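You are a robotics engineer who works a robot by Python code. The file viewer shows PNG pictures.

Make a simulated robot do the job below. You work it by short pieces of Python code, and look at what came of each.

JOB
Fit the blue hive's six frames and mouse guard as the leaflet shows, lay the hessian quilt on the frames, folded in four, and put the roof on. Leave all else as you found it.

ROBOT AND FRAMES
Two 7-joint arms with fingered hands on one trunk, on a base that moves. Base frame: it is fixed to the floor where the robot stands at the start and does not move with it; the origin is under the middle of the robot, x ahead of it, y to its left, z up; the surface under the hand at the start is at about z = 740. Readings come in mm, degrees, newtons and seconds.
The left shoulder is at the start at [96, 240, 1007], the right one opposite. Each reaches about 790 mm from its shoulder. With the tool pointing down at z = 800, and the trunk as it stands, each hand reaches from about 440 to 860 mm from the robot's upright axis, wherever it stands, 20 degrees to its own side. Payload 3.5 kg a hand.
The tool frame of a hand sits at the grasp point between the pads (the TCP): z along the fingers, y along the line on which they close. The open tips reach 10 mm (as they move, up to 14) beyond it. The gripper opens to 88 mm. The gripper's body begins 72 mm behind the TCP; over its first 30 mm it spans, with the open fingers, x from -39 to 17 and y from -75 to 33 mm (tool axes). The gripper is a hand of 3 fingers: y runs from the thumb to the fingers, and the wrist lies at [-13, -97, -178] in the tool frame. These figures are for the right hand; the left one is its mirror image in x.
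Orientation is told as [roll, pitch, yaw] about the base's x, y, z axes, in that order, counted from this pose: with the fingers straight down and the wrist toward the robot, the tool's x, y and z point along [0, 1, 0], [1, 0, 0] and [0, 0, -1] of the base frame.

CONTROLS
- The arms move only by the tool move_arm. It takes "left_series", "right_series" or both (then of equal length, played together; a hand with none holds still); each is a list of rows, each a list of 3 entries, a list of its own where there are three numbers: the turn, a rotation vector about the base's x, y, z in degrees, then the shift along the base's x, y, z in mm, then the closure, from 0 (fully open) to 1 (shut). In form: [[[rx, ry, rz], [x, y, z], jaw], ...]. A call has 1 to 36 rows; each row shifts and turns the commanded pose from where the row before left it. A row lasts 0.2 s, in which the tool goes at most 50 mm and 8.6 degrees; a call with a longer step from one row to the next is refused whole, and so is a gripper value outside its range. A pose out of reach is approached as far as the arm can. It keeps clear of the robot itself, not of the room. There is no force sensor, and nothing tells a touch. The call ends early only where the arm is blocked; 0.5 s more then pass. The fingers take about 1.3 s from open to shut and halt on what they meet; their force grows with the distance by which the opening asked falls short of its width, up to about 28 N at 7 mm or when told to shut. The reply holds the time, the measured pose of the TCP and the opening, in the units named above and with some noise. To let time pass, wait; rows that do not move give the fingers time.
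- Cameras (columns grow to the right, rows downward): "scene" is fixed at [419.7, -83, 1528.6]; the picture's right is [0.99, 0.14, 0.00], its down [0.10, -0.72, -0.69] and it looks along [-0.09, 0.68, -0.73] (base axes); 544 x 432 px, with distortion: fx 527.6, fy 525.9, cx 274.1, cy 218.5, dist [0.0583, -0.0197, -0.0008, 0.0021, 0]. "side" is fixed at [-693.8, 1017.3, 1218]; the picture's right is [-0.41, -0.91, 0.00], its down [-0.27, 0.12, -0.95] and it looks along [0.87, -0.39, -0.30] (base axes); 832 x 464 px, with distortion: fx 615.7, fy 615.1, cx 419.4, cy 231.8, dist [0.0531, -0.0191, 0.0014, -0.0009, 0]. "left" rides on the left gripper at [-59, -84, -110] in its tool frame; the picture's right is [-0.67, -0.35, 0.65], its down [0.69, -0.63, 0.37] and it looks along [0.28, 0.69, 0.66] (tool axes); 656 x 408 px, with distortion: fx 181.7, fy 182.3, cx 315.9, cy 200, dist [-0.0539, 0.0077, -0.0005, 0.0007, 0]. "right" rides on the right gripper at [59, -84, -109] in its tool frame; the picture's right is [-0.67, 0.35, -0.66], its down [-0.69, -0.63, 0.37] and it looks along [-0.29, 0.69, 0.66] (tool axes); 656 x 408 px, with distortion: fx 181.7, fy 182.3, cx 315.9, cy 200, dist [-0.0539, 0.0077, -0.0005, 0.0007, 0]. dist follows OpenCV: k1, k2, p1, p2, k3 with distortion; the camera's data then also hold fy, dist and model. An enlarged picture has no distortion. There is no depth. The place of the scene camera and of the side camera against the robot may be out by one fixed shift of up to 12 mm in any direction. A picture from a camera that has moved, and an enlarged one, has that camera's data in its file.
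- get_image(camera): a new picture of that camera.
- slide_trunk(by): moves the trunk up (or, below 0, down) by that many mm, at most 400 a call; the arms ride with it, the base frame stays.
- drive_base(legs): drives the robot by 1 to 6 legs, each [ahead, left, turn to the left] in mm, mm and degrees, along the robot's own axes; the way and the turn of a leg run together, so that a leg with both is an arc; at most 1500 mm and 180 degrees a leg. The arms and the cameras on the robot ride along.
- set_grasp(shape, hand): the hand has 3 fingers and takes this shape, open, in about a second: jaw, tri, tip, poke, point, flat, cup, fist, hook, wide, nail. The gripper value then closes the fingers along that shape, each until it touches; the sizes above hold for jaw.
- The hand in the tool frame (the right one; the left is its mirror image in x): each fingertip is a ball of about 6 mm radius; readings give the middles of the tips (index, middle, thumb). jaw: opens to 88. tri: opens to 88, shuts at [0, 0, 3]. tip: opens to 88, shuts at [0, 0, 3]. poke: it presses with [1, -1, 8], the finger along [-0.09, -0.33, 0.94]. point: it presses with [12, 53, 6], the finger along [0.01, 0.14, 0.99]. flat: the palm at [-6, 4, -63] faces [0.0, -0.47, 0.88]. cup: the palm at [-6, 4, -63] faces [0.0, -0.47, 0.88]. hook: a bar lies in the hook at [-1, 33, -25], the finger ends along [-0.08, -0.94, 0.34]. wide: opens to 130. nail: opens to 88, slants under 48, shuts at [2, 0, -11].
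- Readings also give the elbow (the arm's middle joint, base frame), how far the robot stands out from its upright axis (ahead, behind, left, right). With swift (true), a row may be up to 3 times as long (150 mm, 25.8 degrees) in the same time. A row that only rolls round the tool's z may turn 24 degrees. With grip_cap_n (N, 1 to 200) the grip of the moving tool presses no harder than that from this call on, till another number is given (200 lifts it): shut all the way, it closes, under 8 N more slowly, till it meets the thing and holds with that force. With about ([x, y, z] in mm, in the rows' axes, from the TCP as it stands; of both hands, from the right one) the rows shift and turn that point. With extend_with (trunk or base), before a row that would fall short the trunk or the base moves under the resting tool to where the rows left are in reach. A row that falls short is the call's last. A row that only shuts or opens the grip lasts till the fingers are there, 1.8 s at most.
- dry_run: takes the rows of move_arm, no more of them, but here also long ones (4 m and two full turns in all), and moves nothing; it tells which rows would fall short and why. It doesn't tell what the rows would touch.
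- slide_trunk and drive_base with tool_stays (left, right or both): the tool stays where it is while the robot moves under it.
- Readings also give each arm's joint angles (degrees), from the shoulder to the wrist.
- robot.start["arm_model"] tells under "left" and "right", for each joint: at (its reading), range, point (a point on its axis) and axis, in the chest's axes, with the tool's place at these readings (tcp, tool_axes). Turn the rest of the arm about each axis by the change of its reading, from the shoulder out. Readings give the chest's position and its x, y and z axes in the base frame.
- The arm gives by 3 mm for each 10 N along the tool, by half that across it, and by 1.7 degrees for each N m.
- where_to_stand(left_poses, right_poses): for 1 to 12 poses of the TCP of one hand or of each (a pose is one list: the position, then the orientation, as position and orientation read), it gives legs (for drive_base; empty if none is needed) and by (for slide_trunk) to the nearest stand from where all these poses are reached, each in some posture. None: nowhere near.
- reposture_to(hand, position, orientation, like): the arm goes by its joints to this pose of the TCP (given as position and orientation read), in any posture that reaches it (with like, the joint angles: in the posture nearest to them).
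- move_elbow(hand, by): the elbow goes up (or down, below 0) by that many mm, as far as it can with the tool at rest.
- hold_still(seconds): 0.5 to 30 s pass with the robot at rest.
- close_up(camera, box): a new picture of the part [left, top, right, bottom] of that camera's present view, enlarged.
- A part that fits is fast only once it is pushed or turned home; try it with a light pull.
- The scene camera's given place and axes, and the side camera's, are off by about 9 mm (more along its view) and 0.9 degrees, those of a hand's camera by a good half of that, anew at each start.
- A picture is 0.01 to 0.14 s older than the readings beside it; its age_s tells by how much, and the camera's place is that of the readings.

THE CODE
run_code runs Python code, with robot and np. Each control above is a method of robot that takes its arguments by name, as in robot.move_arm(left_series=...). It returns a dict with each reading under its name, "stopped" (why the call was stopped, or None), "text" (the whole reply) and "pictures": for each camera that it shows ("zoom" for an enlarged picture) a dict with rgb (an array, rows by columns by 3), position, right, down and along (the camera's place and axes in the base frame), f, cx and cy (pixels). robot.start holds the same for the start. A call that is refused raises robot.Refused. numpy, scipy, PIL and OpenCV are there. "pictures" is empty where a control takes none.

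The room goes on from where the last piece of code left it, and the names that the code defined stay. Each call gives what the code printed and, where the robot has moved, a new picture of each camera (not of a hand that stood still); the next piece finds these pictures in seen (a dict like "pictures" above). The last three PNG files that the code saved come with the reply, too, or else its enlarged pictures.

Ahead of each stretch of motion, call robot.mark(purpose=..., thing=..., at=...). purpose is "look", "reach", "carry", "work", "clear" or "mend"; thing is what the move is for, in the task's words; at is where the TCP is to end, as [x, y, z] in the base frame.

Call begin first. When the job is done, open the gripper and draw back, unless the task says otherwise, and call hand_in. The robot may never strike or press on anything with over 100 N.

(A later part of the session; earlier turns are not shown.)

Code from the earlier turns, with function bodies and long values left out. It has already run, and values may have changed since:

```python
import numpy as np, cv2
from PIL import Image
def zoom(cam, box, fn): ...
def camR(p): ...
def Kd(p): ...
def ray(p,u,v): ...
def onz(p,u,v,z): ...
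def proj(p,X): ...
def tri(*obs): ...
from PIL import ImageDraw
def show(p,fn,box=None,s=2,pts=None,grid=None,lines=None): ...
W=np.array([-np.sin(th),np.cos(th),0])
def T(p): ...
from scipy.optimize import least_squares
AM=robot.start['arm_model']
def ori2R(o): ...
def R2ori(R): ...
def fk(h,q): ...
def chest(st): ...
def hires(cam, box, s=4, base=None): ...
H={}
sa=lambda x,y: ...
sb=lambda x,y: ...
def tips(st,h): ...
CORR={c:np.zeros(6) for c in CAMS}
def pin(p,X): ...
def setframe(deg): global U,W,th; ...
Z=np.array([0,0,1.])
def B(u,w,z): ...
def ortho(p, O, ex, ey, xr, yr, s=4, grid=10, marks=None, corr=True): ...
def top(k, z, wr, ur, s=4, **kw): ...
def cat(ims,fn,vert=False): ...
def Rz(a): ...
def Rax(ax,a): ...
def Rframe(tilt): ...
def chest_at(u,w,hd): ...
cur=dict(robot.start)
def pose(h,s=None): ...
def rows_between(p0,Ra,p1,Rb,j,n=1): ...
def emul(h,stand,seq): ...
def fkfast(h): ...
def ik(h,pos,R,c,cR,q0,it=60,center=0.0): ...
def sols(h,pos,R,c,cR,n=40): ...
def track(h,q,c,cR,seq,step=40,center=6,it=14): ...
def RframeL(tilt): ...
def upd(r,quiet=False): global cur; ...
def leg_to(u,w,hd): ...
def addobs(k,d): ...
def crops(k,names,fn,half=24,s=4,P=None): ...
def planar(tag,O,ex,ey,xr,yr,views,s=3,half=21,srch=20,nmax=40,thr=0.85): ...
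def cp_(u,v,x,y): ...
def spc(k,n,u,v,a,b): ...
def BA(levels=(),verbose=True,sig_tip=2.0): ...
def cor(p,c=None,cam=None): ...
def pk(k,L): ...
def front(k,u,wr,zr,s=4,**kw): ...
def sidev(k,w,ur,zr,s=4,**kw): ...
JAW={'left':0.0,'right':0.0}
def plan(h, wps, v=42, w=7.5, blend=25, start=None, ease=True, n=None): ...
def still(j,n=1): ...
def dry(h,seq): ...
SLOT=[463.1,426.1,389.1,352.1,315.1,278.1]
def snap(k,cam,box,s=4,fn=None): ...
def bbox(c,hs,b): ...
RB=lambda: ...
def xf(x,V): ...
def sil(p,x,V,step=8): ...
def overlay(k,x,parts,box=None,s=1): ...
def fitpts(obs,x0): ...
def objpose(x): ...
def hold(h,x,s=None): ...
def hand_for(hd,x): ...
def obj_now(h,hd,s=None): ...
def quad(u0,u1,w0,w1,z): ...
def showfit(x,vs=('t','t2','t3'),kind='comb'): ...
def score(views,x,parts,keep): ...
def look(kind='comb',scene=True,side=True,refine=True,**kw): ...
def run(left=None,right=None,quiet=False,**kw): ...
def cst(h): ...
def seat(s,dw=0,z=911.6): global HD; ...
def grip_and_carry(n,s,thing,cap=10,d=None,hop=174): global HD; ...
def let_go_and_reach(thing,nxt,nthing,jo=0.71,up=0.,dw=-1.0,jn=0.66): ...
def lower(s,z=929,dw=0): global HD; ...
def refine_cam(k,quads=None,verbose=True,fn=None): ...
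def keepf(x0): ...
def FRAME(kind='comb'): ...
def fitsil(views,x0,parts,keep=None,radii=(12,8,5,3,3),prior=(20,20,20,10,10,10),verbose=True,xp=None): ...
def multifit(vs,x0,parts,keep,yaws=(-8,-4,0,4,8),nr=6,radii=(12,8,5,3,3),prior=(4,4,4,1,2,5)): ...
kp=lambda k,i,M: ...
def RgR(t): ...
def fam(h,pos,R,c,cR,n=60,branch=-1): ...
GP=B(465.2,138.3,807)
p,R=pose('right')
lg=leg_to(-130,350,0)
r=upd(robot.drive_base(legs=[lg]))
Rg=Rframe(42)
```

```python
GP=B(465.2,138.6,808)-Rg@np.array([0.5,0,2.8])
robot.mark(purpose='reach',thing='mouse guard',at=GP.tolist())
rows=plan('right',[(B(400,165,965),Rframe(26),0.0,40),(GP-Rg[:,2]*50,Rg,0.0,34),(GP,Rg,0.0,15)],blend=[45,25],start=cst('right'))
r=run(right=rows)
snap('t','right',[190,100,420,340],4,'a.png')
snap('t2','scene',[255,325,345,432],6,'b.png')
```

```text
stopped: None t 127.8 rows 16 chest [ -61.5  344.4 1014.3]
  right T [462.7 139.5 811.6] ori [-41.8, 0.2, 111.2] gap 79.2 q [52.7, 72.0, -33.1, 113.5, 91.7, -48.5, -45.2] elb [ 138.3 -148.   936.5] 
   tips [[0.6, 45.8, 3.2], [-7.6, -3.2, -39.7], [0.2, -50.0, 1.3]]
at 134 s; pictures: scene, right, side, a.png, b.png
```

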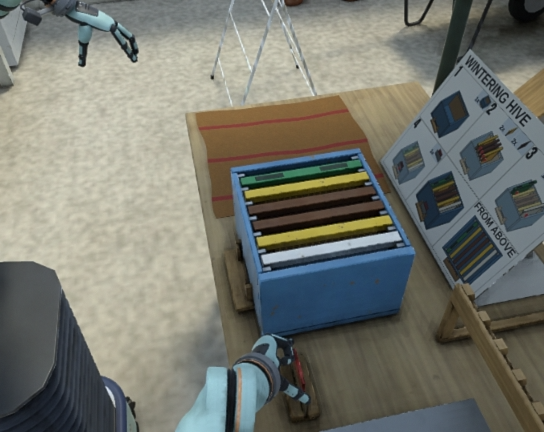

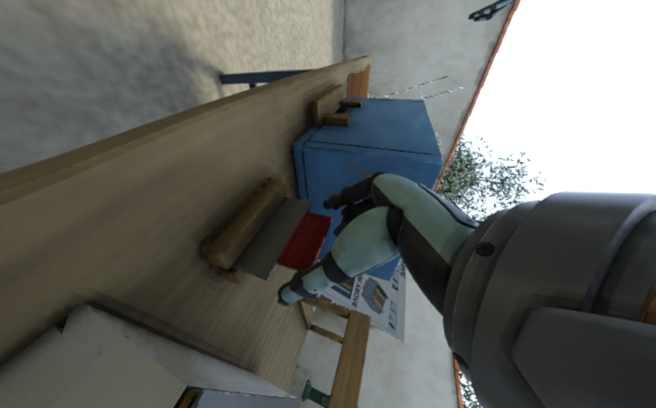

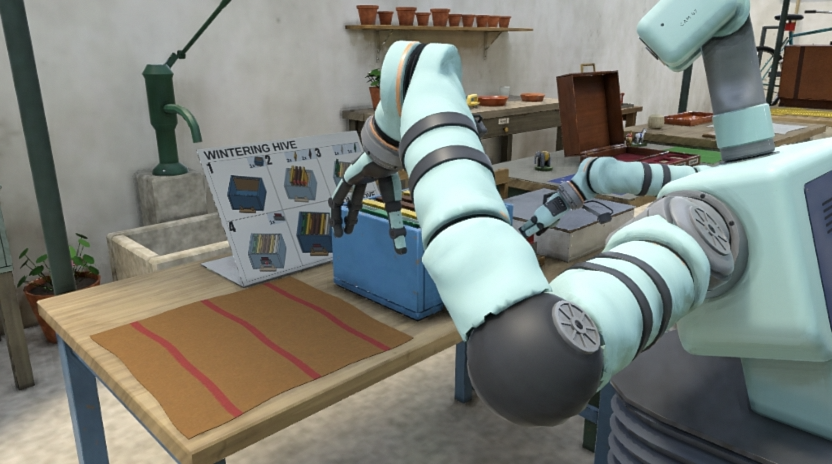

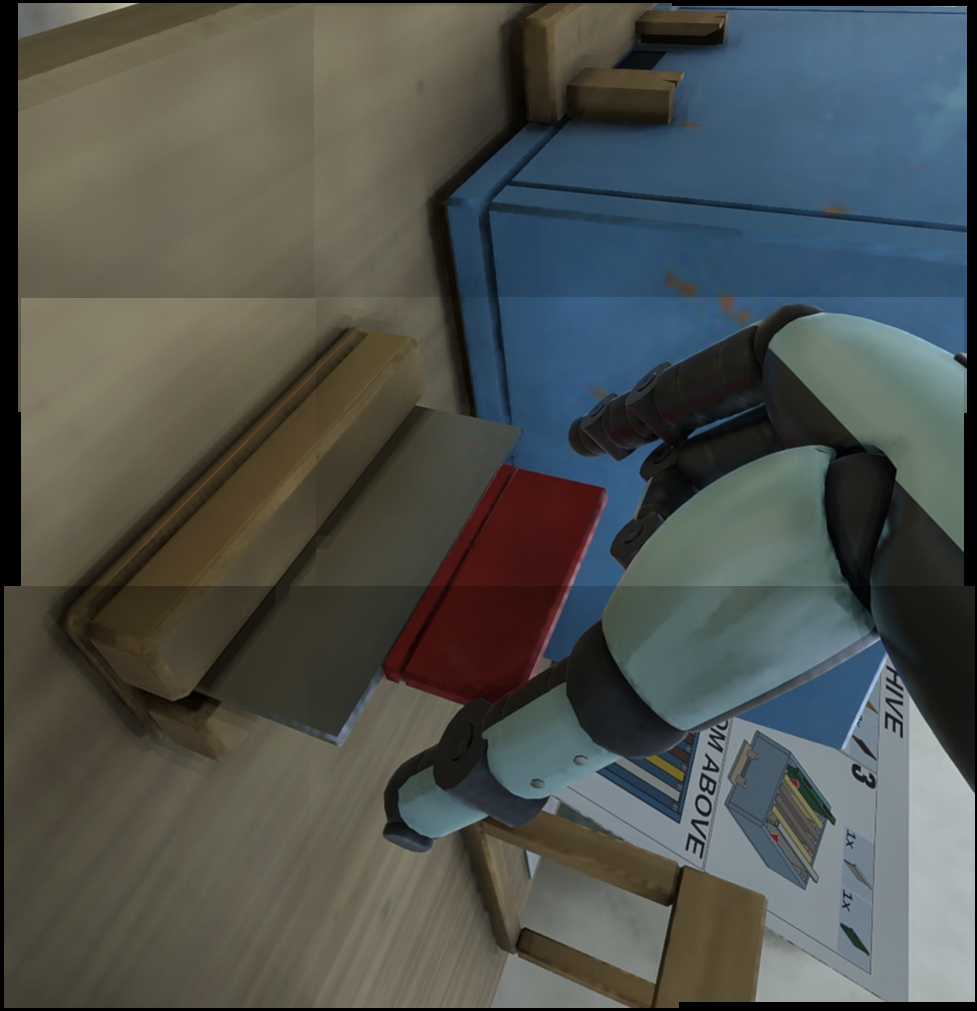

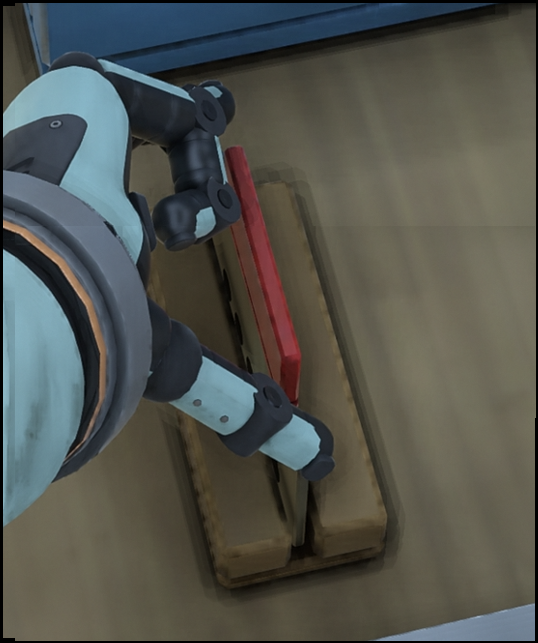

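```python
tp=tips(cur,'right'); print([T(a) for a in tp])
print('thumb',T(tri((cor(H['t2']),310,447),(cor(H['t']),412,798))[0]),'index',T(tri((cor(H['t2']),218,101),(cor(H['t']),590,437))[0]))
print('mid knuckles',T(tri((cor(H['t2']),208,106),(cor(H['t']),660,462))[0]),T(tri((cor(H['t2']),220,200),(cor(H['t']),634,540))[0]))
def GUARD(): return [bbox((0,0,-14.7),(2.65,30,14.7),0.9), bbox((0,0,-29-22.5),(1.5,45,22.5),0.5)]
xG=np.array([465.2,138.3,820.5,0,0,0.])
def ovl(k,x,parts,pts=None,s=2):
    p=cor(H[k]); im=Image.fromarray(p['rgb']).resize((int(p['rgb'].shape[1]*s),int(p['rgb'].shape[0]*s)),Image.BICUBIC); d=ImageDraw.Draw(im)
    for V in parts:
        h=(sil(p,x,V)[2]+.5)*s-.5; d.line([tuple(a) for a in h]+[tuple(h[0])],fill=(255,0,255),width=1)
    if pts is not None:
        uv,dep=pin(p,pts)
        for (a,b),dd in zip((uv+.5)*s-.5,dep):
            rr=6*p['f']/dd*s; d.ellipse([a-rr,b-rr,a+rr,b+rr],outline=(0,255,0))
    return im
ovl('t2',xG,GUARD(),tp,1.8).save('a.png'); ovl('t',xG,GUARD(),tp,1.3).save('b.png')
```

```text
[array([464.1, 185.3, 808.7]), array([441.9, 136.3, 846.3]), array([463.7,  89.5, 810.7])]
thumb [465.5  90.  808.6] index [466.5 188.2 808.7]
mid knuckles [459.7 176.  830. ] [456.5 148.5 831.1]
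at 134 s; pictures: a.png, b.png
```

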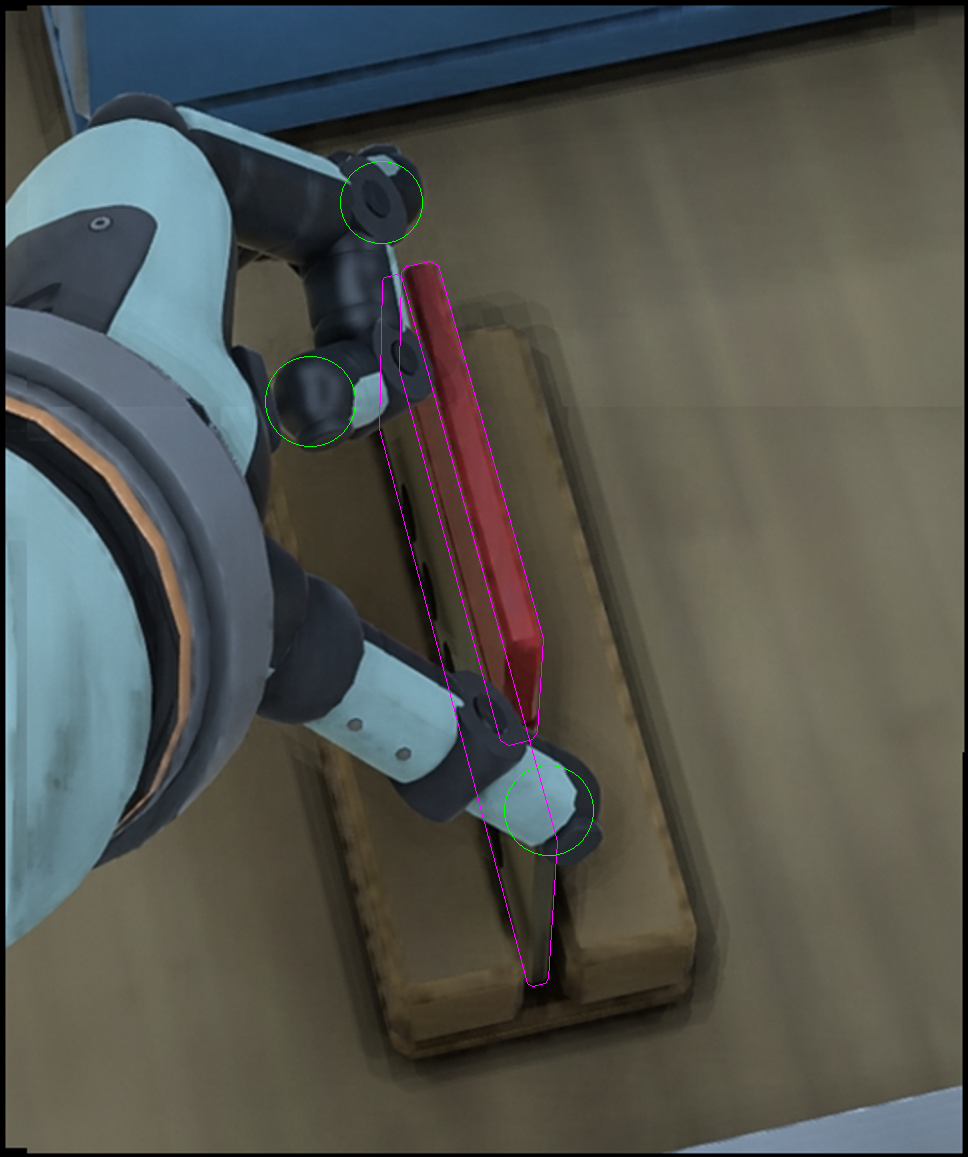

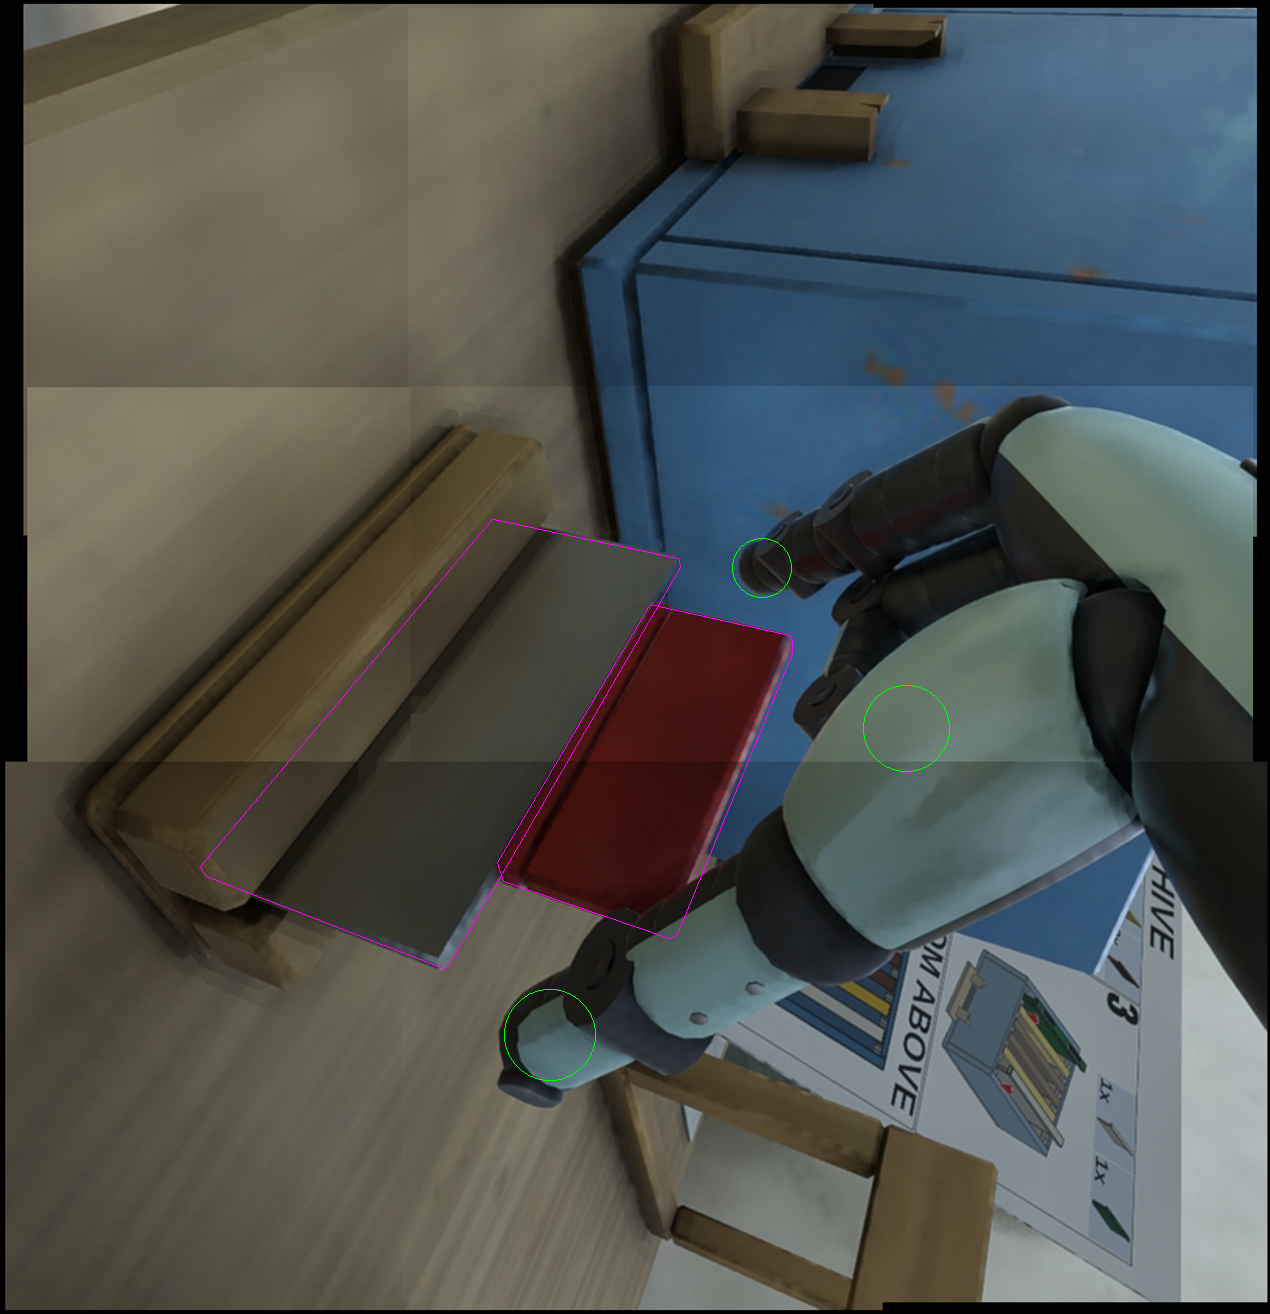

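```python
r=run(right=still(1.0,1),grip_cap_n=7)
if cur['right_finger_gap']>64: r=run(right=still(1.0,2))
snap('t2','scene',[255,325,345,432],6)
ovl('t2',xG,GUARD(),tips(cur,'right'),1.5).save('a.png')
print([T(a) for a in tips(cur,'right')])
if 50<cur['right_finger_gap']<64:
    HD=hold('right',xG)
    robot.mark(purpose='carry',thing='mouse guard',at=hand_for(HD,[420,370.3,836,0,-5,0])[0].tolist())
    p,R=pose('right'); r=run(right=plan('right',[(p+Z*36,R,1,12)]))
    snap('t','right',[190,100,420,340],4); snap('t2','scene',[250,310,345,432],6)
    x0=obj_now('right',HD); print('pred',x0)
    xG=multifit(['t','t2'],x0,GUARD(),lambda k,i,M:np.ones(len(M),bool),yaws=(-4,0,4),prior=(3,3,3,3,5,5))
    ovl('t',xG,GUARD(),None,1.1).save('b.png'); ovl('t2',xG,GUARD(),None,1.5).save('c.png')
```

```text
stopped: None t 139.1 rows 1 chest [ -61.8  344.4 1014.4]
  right T [462.3 139.7 812. ] ori [-41.8, 0.2, 111.1] gap 60.7 q [52.7, 72.1, -33.1, 113.6, 91.6, -48.5, -45.1] elb [ 138.3 -148.   936.5] 
   tips [[-0.1, 41.2, 4.6], [-8.1, -2.4, -44.5], [-0.1, -27.6, 2.4]]
[array([465.3, 180.9, 808.5]), array([438.7, 137.3, 850.6]), array([464.1, 112.1, 810.4])]
stopped: None t 140.2 rows 4 chest [ -61.7  344.5 1014.4]
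  right T [462.6 140.4 847.3] ori [-41.8, 0.2, 111.2] gap 60.1 q [56.6, 74.5, -32.2, 114.8, 95.8, -51.7, -42.3] elb [ 141.7 -153.6  954.7] 
   tips [[-0.1, 41.2, 4.6], [-8.1, -1.8, -49.0], [-0.1, -27.6, 2.4]]
pred [465.5 139.1 855.8  -0.   -0.    0.1]
3637 [463.92, 137.65, 854.44, 0.4, -1.32, -0.75]
3564 [463.98, 137.86, 854.29, 0.81, -1.57, 0.03]
3492 [463.87, 138.51, 854.58, 0.06, -1.06, -1.44]
at 140 s; pictures: scene, right, side, a.png, b.png, c.png
```

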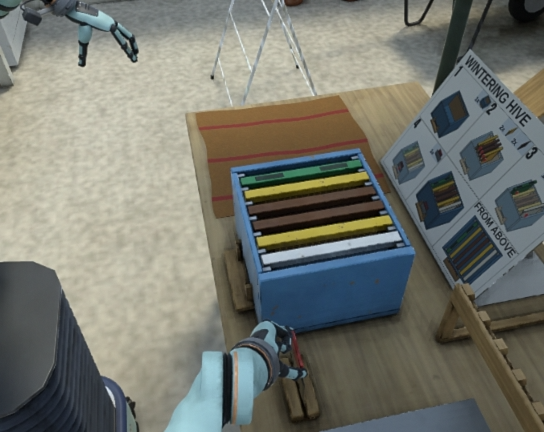

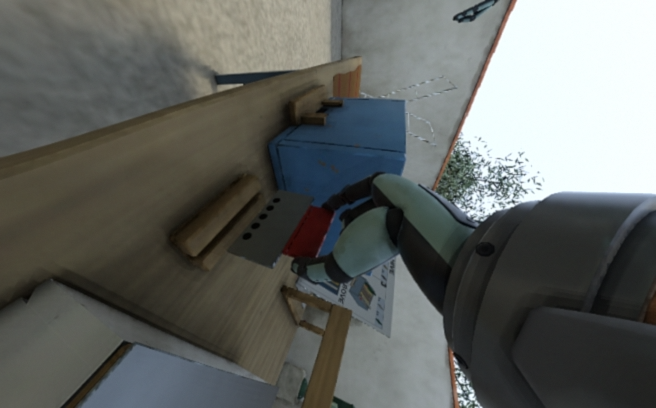

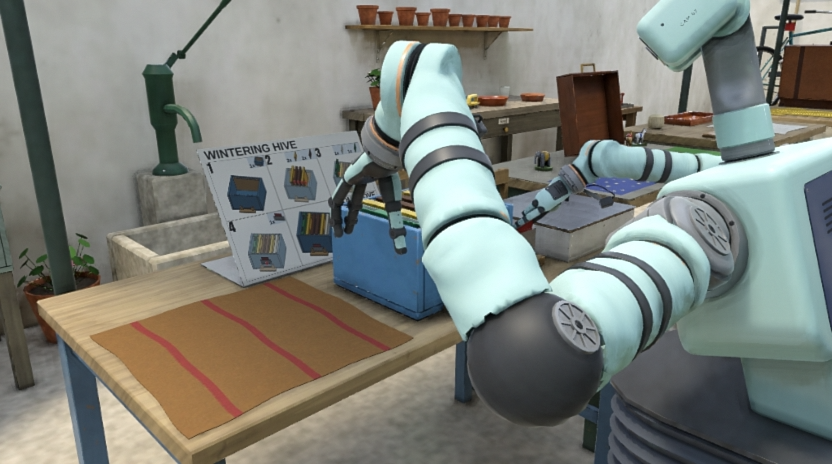

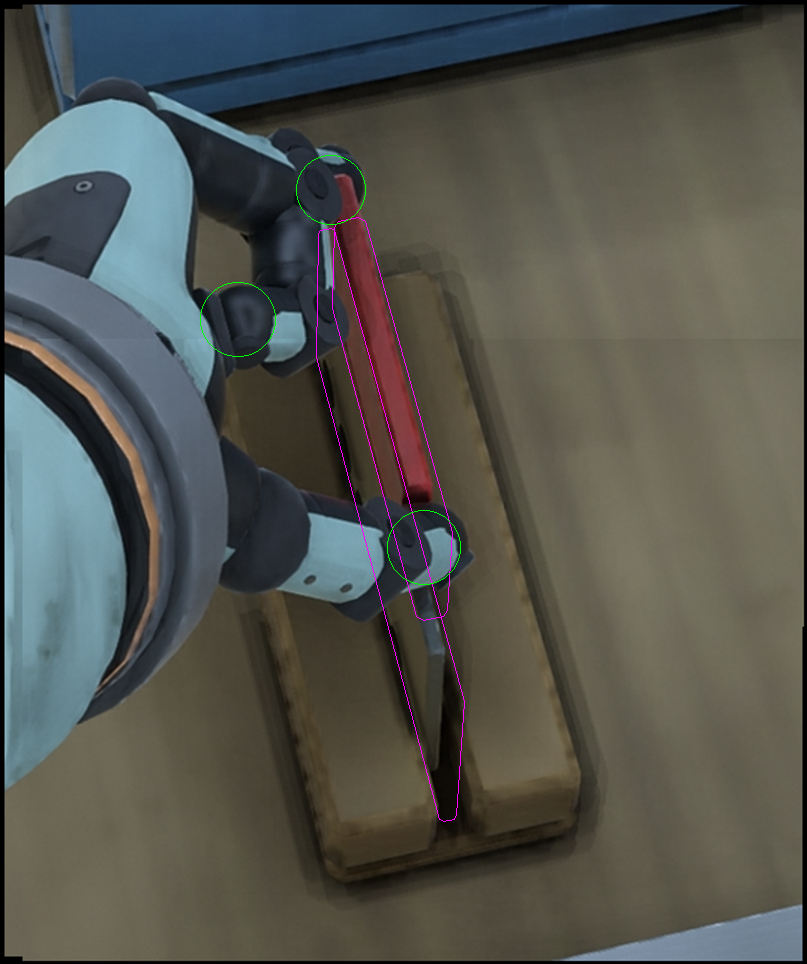

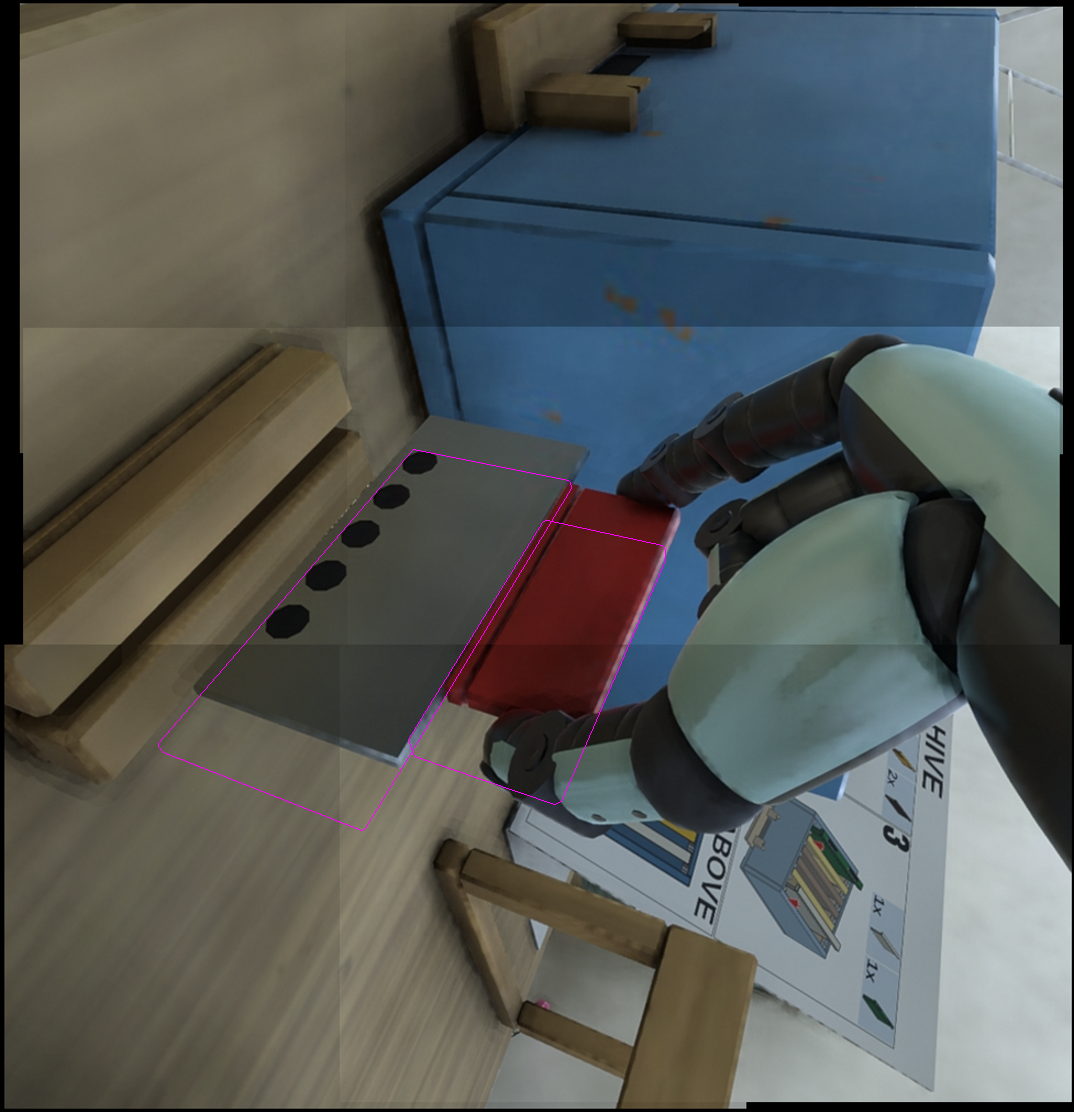

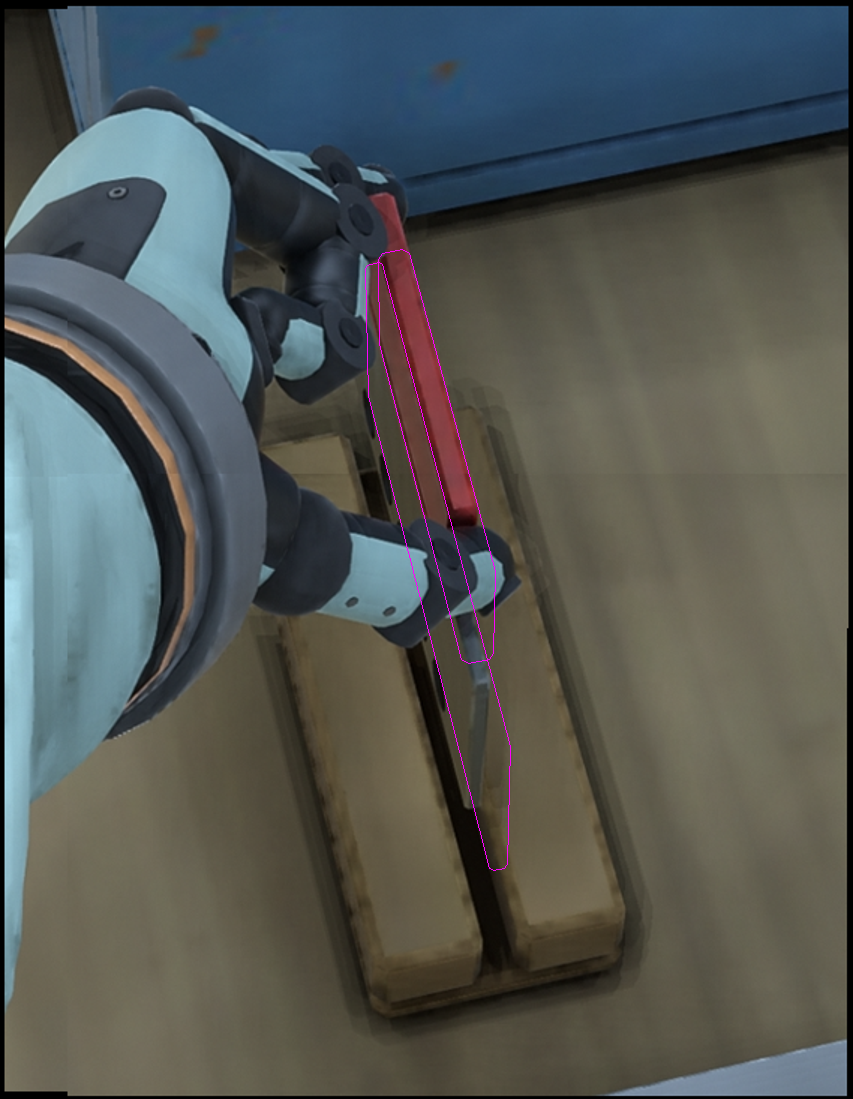

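```python
allk=lambda k,i,M:np.ones(len(M),bool)
for hh in [44,45,46,47,48]:
    def GUARD(hh=hh): return [bbox((0,0,-14.7),(2.65,30,14.7),0.9), bbox((0,0,-29-hh/2),(1.5,45,hh/2),0.5)]
    x=fitsil(['t','t2'],np.array([464.5,147.5,855,0,0,0.]),GUARD(),allk,radii=(14,10,6,4,3),prior=(3,3,3,3,5,5)); print(hh,int(score(['t','t2'],x,GUARD(),allk)))
def GUARD(hh=46): return [bbox((0,0,-14.7),(2.65,30,14.7),0.9), bbox((0,0,-29-hh/2),(1.5,45,hh/2),0.5)]
xG=fitsil(['t','t2'],np.array([464.5,147.5,855,0,0,0.]),GUARD(),allk,radii=(14,10,6,4,3),prior=(3,3,3,3,5,5))
overlay('t',xG,GUARD(),s=2).save('a.png'); overlay('t2',xG,GUARD(),s=2).save('b.png')
```

```text
fit [464.1, 149.81, 854.29, 0.15, -1.08, -0.56] n 232 med 0.54
44 4724
fit [464.03, 149.73, 854.42, 0.26, -1.34, -0.7] n 220 med 0.56
45 4639
fit [464.18, 149.62, 854.24, 0.07, 0.19, -0.12] n 277 med 0.64
46 4983
fit [464.14, 149.64, 854.46, 0.05, -0.18, -0.53] n 273 med 0.49
47 5166
fit [464.07, 149.77, 854.41, 0.22, -1.11, -0.6] n 251 med 0.5
48 4775
fit [464.18, 149.62, 854.24, 0.07, 0.19, -0.12] n 277 med 0.64
at 140 s; pictures: a.png, b.png
```

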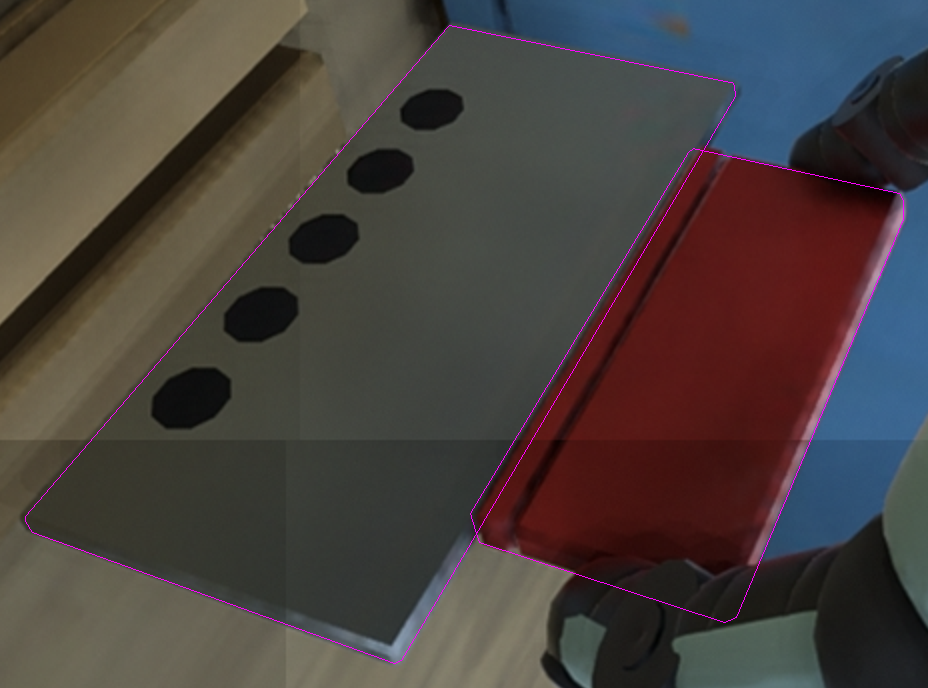

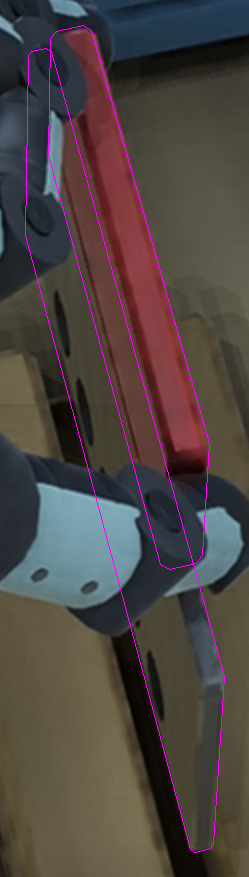

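```python
def GUARD(hh=46.7): return [bbox((0,0,-14.7),(2.65,30,14.7),0.9), bbox((0,0,-29-hh/2),(1.5,45,hh/2),0.5)]
xG=np.array([464.15,149.6,854.4,0.05,-0.1,-0.4]); HD=hold('right',xG)
sidev('t',405.9,(405,435),(755,810),14,grid=5).save('c.png')
a=hand_for(HD,[402,163,882,0,-3,0]); b=hand_for(HD,[402,335,884,0,-7,0]); c=hand_for(HD,[412.5,370.3,881,0,-7,0])
r=run(right=plan('right',[(*a,1,26),(*b,1,36),(*c,1,16)],blend=[24,20]))
def lookG(**kw):
    snap('t','right',[170,110,400,330],4.5); x0=obj_now('right',HD); print('pred',x0)
    snap('t2','scene',[195,205,275,325],6)
    uv=proj(cor(seenL),xf(x0,np.vstack(GUARD()))); lo=uv.min(0)-25; hi=uv.max(0)+25
    return x0
seenL=robot.get_image(camera='left')['pictures']['left']; seenL['cam']='left'
x0=lookG()
snap('t3','left',[470,0,590,110],6)
xG=multifit(['t','t2'],x0,GUARD(),allk,yaws=(-4,0,4),prior=(3,3,3,3,5,5))
ovl('t',xG,GUARD(),None,1).save('a.png'); cat([ovl('t2',xG,GUARD(),None,1.4),ovl('t3',xG,GUARD(),None,1.2)],'b.png')
```

```text
stopped: None t 142.9 rows 11 chest [ -61.8  346.2 1015.4]
  right T [411.7 361.1 873.8] ori [-49.0, 0.1, 111.5] gap 60.1 q [76.1, 41.5, -48.0, 123.9, 60.4, -79.8, 5.0] elb [257.2  -8.9 907.5] 
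   tips [[0.2, 42.3, 3.4], [-8.1, -1.8, -49.0], [-0.1, -27.6, 2.4]]
pred [412.3 370.3 881.1   0.2  -7.3  -0.1]
5658 [413.45, 368.37, 883.24, -0.03, -4.68, -0.16]
5557 [415.0, 368.79, 882.23, 0.63, -4.97, 1.76]
5501 [413.91, 368.23, 882.39, 0.76, -5.31, 1.0]
at 143 s; pictures: scene, right, side, c.png, a.png, b.png
```

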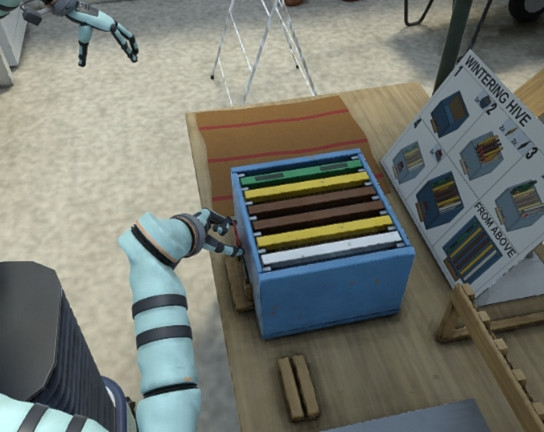

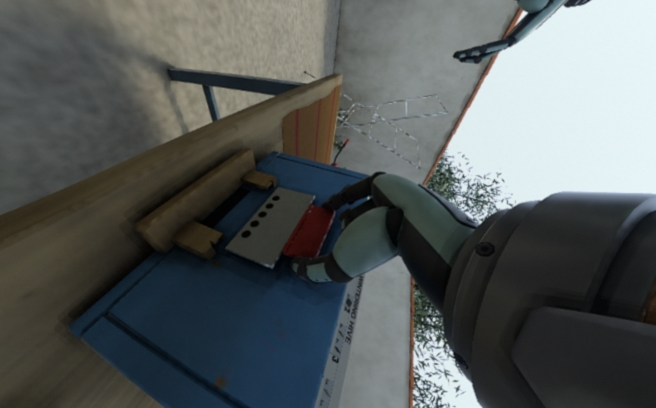

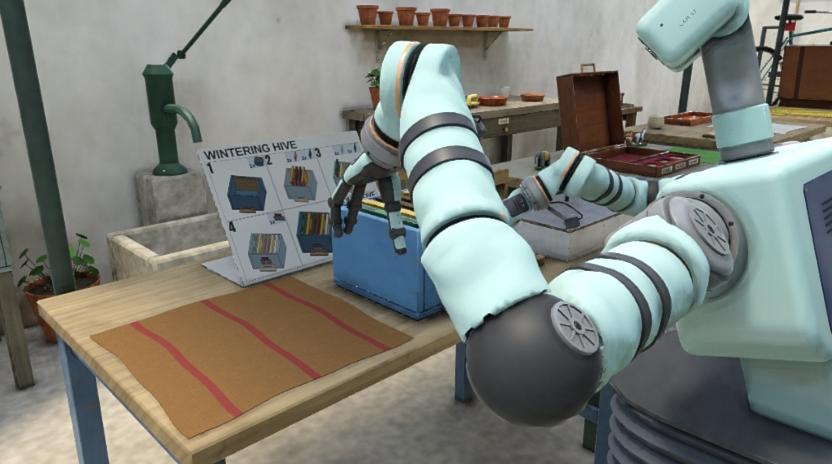

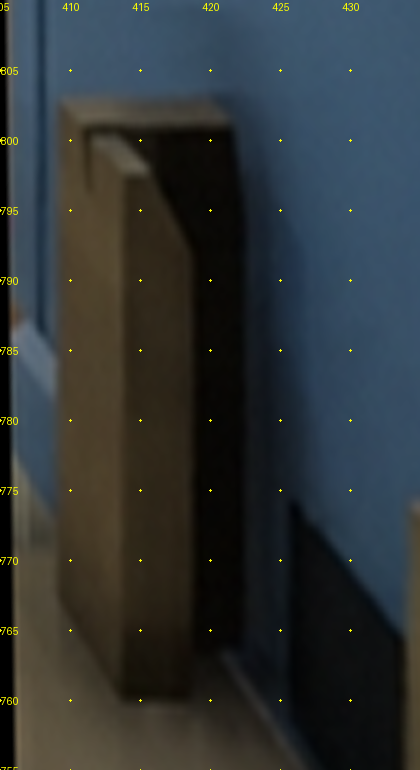

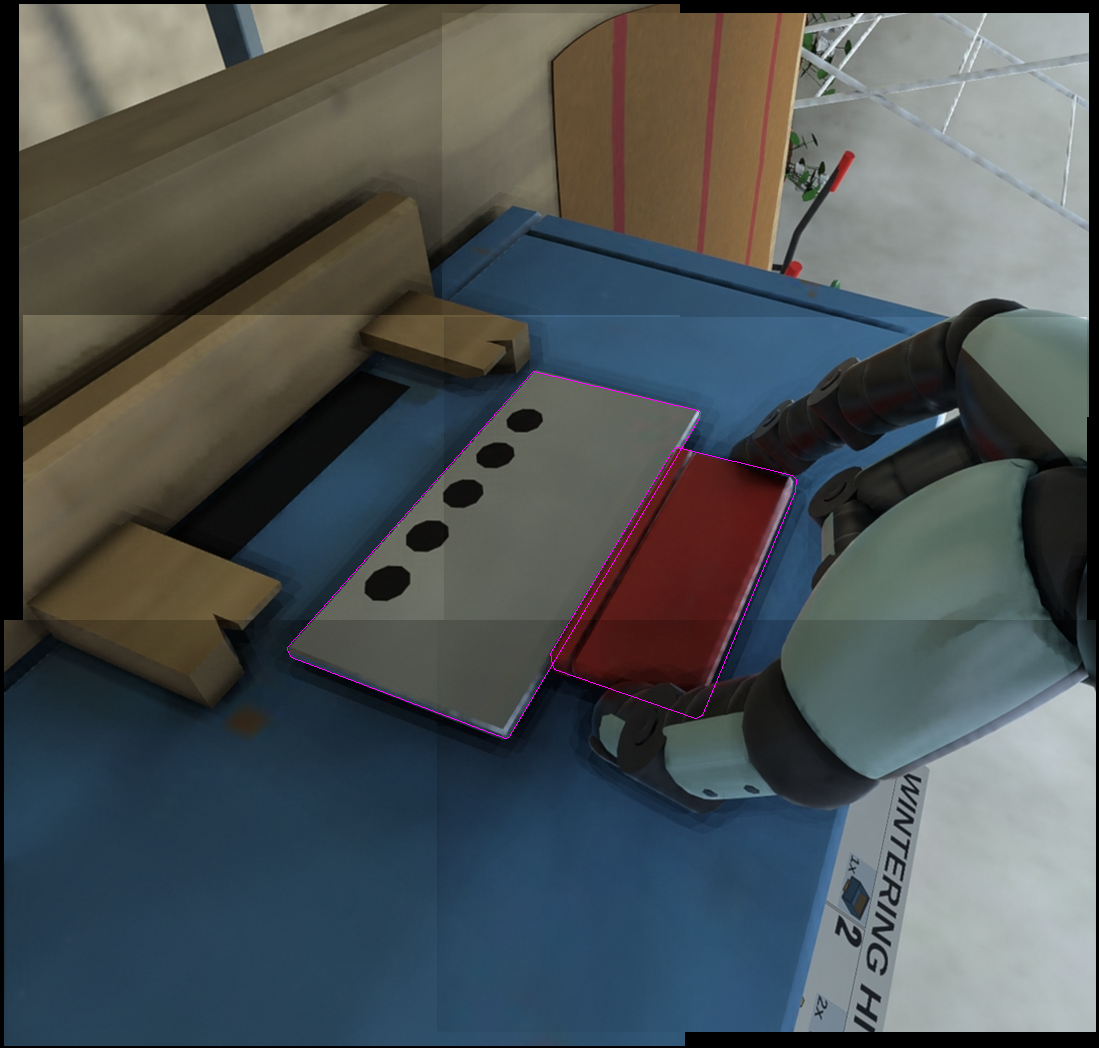

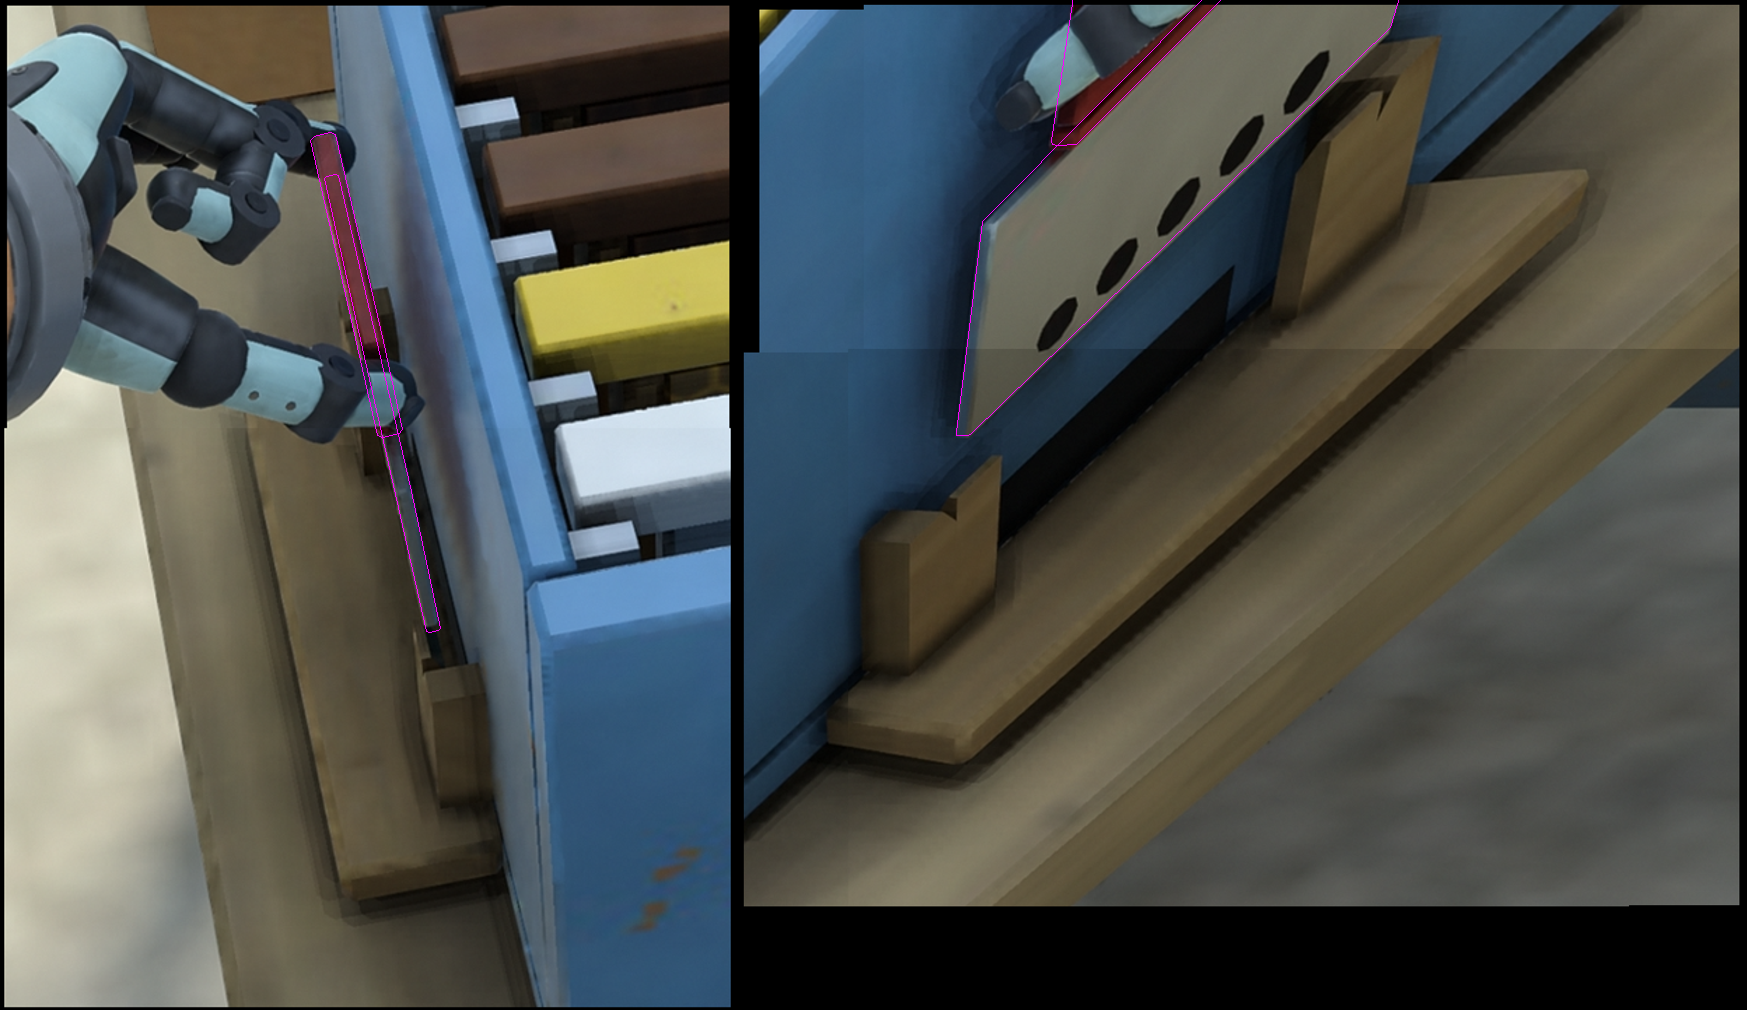

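```python
def regpts(k,L,sig=(1.0,0.13)):
    p0=H[k]; P=np.array([B(*a) for a,_ in L]); uv=np.array([b for _,b in L],float)
    f=lambda d:np.r_[((pin(cor(p0,CORR[p0['cam']]+d),P)[0]-uv)/2).ravel(),d/np.array([sig[0]]*3+[sig[1]]*3)]
    print('before',np.round(2*f(np.zeros(6))[:-6]).tolist())
    s=least_squares(f,np.zeros(6),loss='soft_l1'); p0['D']=s.x; print(k,np.round(s.x,2),np.round(2*s.fun[:-6]).tolist())
BR_=[((415.7,312.7,799.6),(191,673)),((427.6,312.7,799.6),(213,706)),((415.7,324,793.6),(215,614)),((415.7,334.7,799.6),(275,579)),((415.7,312.7,762),(30,600)),((415.7,416.6,793.6),(489,340)),((415.7,428,799.6),(524,322)),((415.7,405.9,799.6),(477,374)),((415.7,428,762),(411,289)),((427.7,313.1,806.5),(246,720))]
regpts('t',BR_)
xG=multifit(['t','t2','t3'],np.array([413.4,369,882.5,0,-5,0]),GUARD(),allk,yaws=(-2,0,2),prior=(3,3,3,3,5,5),nr=10)
print('bottom corners',[T(a) for a in xf(xG,np.array([[0,45,-75.7],[0,-45,-75.7]]))])
cat([overlay(k,xG,GUARD(),s=1.5) for k in ['t','t2','t3']],'a.png')
```

```text
before [8.0, 1.0, 9.0, 3.0, 6.0, -1.0, 14.0, 1.0, 7.0, 3.0, 2.0, 2.0, 9.0, 3.0, 12.0, -3.0, 4.0, 2.0, 8.0, 1.0]
t [ 1.4  0.1 -0.1  0.  -0.   0. ] [-1.0, -0.0, 1.0, 1.0, -2.0, -3.0, 6.0, -0.0, -1.0, 1.0, -4.0, 1.0, 3.0, 2.0, 6.0, -4.0, -1.0, 1.0, 0.0, -1.0]
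7440 [413.6, 368.6, 883.08, -0.04, -4.37, -0.09]
7424 [413.61, 368.38, 882.99, 0.18, -4.37, -0.09]
7191 [413.66, 368.53, 883.75, -0.04, -4.03, 0.0]
bottom corners [array([419.5, 413.5, 807.6]), array([419.3, 323.5, 807.6])]
at 143 s; pictures: a.png
```

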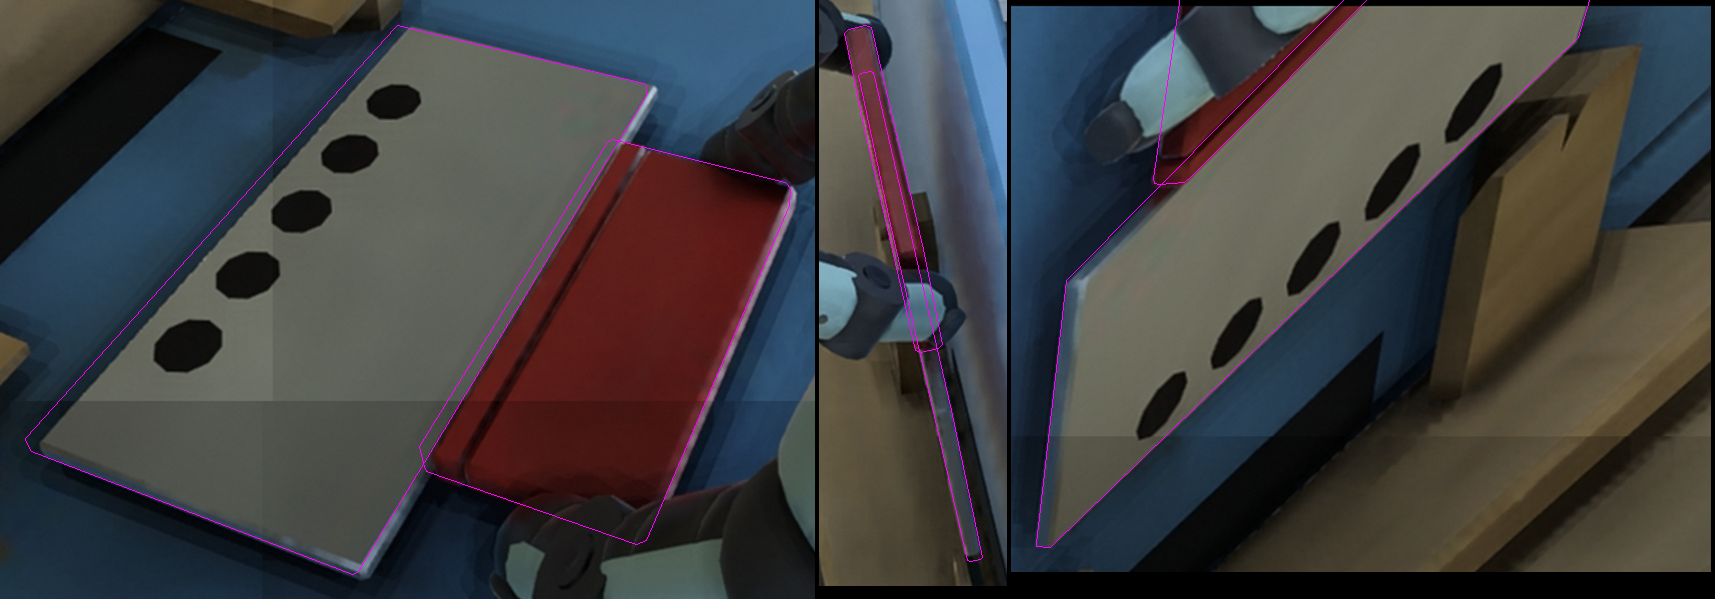

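```python
xG=np.array([413.6,368.5,883.5,0,-4.4,-0.1]); HD=hold('right',xG)
a=hand_for(HD,[416.3,370.3,881,0,-6.4,0]); b=hand_for(HD,[416.5,370.3,839.0,0,-6.4,0])
r=run(right=plan('right',[(*a,1,2.5),(*b,1,8)],blend=0,ease=False))
x0=lookG(); snap('t3','left',[470,0,590,110],6)
kg=lambda k,i,M:(M[:,2]>-38)|((np.abs(M[:,1])<30)&(k!='t2'))
xG=multifit(['t','t2','t3'],x0,GUARD(),kg,yaws=(-2,0,2),prior=(3,3,3,3,5,5),nr=8)
print('bottom corners',[T(a) for a in xf(xG,np.array([[0,45,-75.7],[0,-45,-75.7]]))])
ovl('t',xG,GUARD(),None,1).save('a.png'); cat([ovl('t2',xG,GUARD(),None,1.2),ovl('t3',xG,GUARD(),None,1.1)],'b.png')
```

```text
stopped: None t 144.6 rows 7 chest [ -61.8  346.2 1015.4]
  right T [414.  363.8 828.9] ori [-50.7, 0.2, 111.5] gap 60.1 q [69.8, 39.7, -51.0, 122.4, 49.6, -74.3, 1.7] elb [236.7  -9.7 872.9] 
   tips [[0.2, 42.3, 3.4], [-8.1, -1.8, -49.0], [-0.1, -27.6, 2.4]]
pred [415.6 371.2 838.6  -0.1  -6.1  -0.1]
6400 [416.89, 370.49, 837.21, -0.22, -7.96, 0.02]
6351 [416.84, 370.53, 837.13, -0.27, -8.04, 0.06]
6333 [416.83, 370.52, 837.13, -0.29, -8.06, -0.0]
bottom corners [array([427.4, 415.2, 762.1]), array([427.4, 325.2, 762.4])]
at 145 s; pictures: scene, right, side, a.png, b.png
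```

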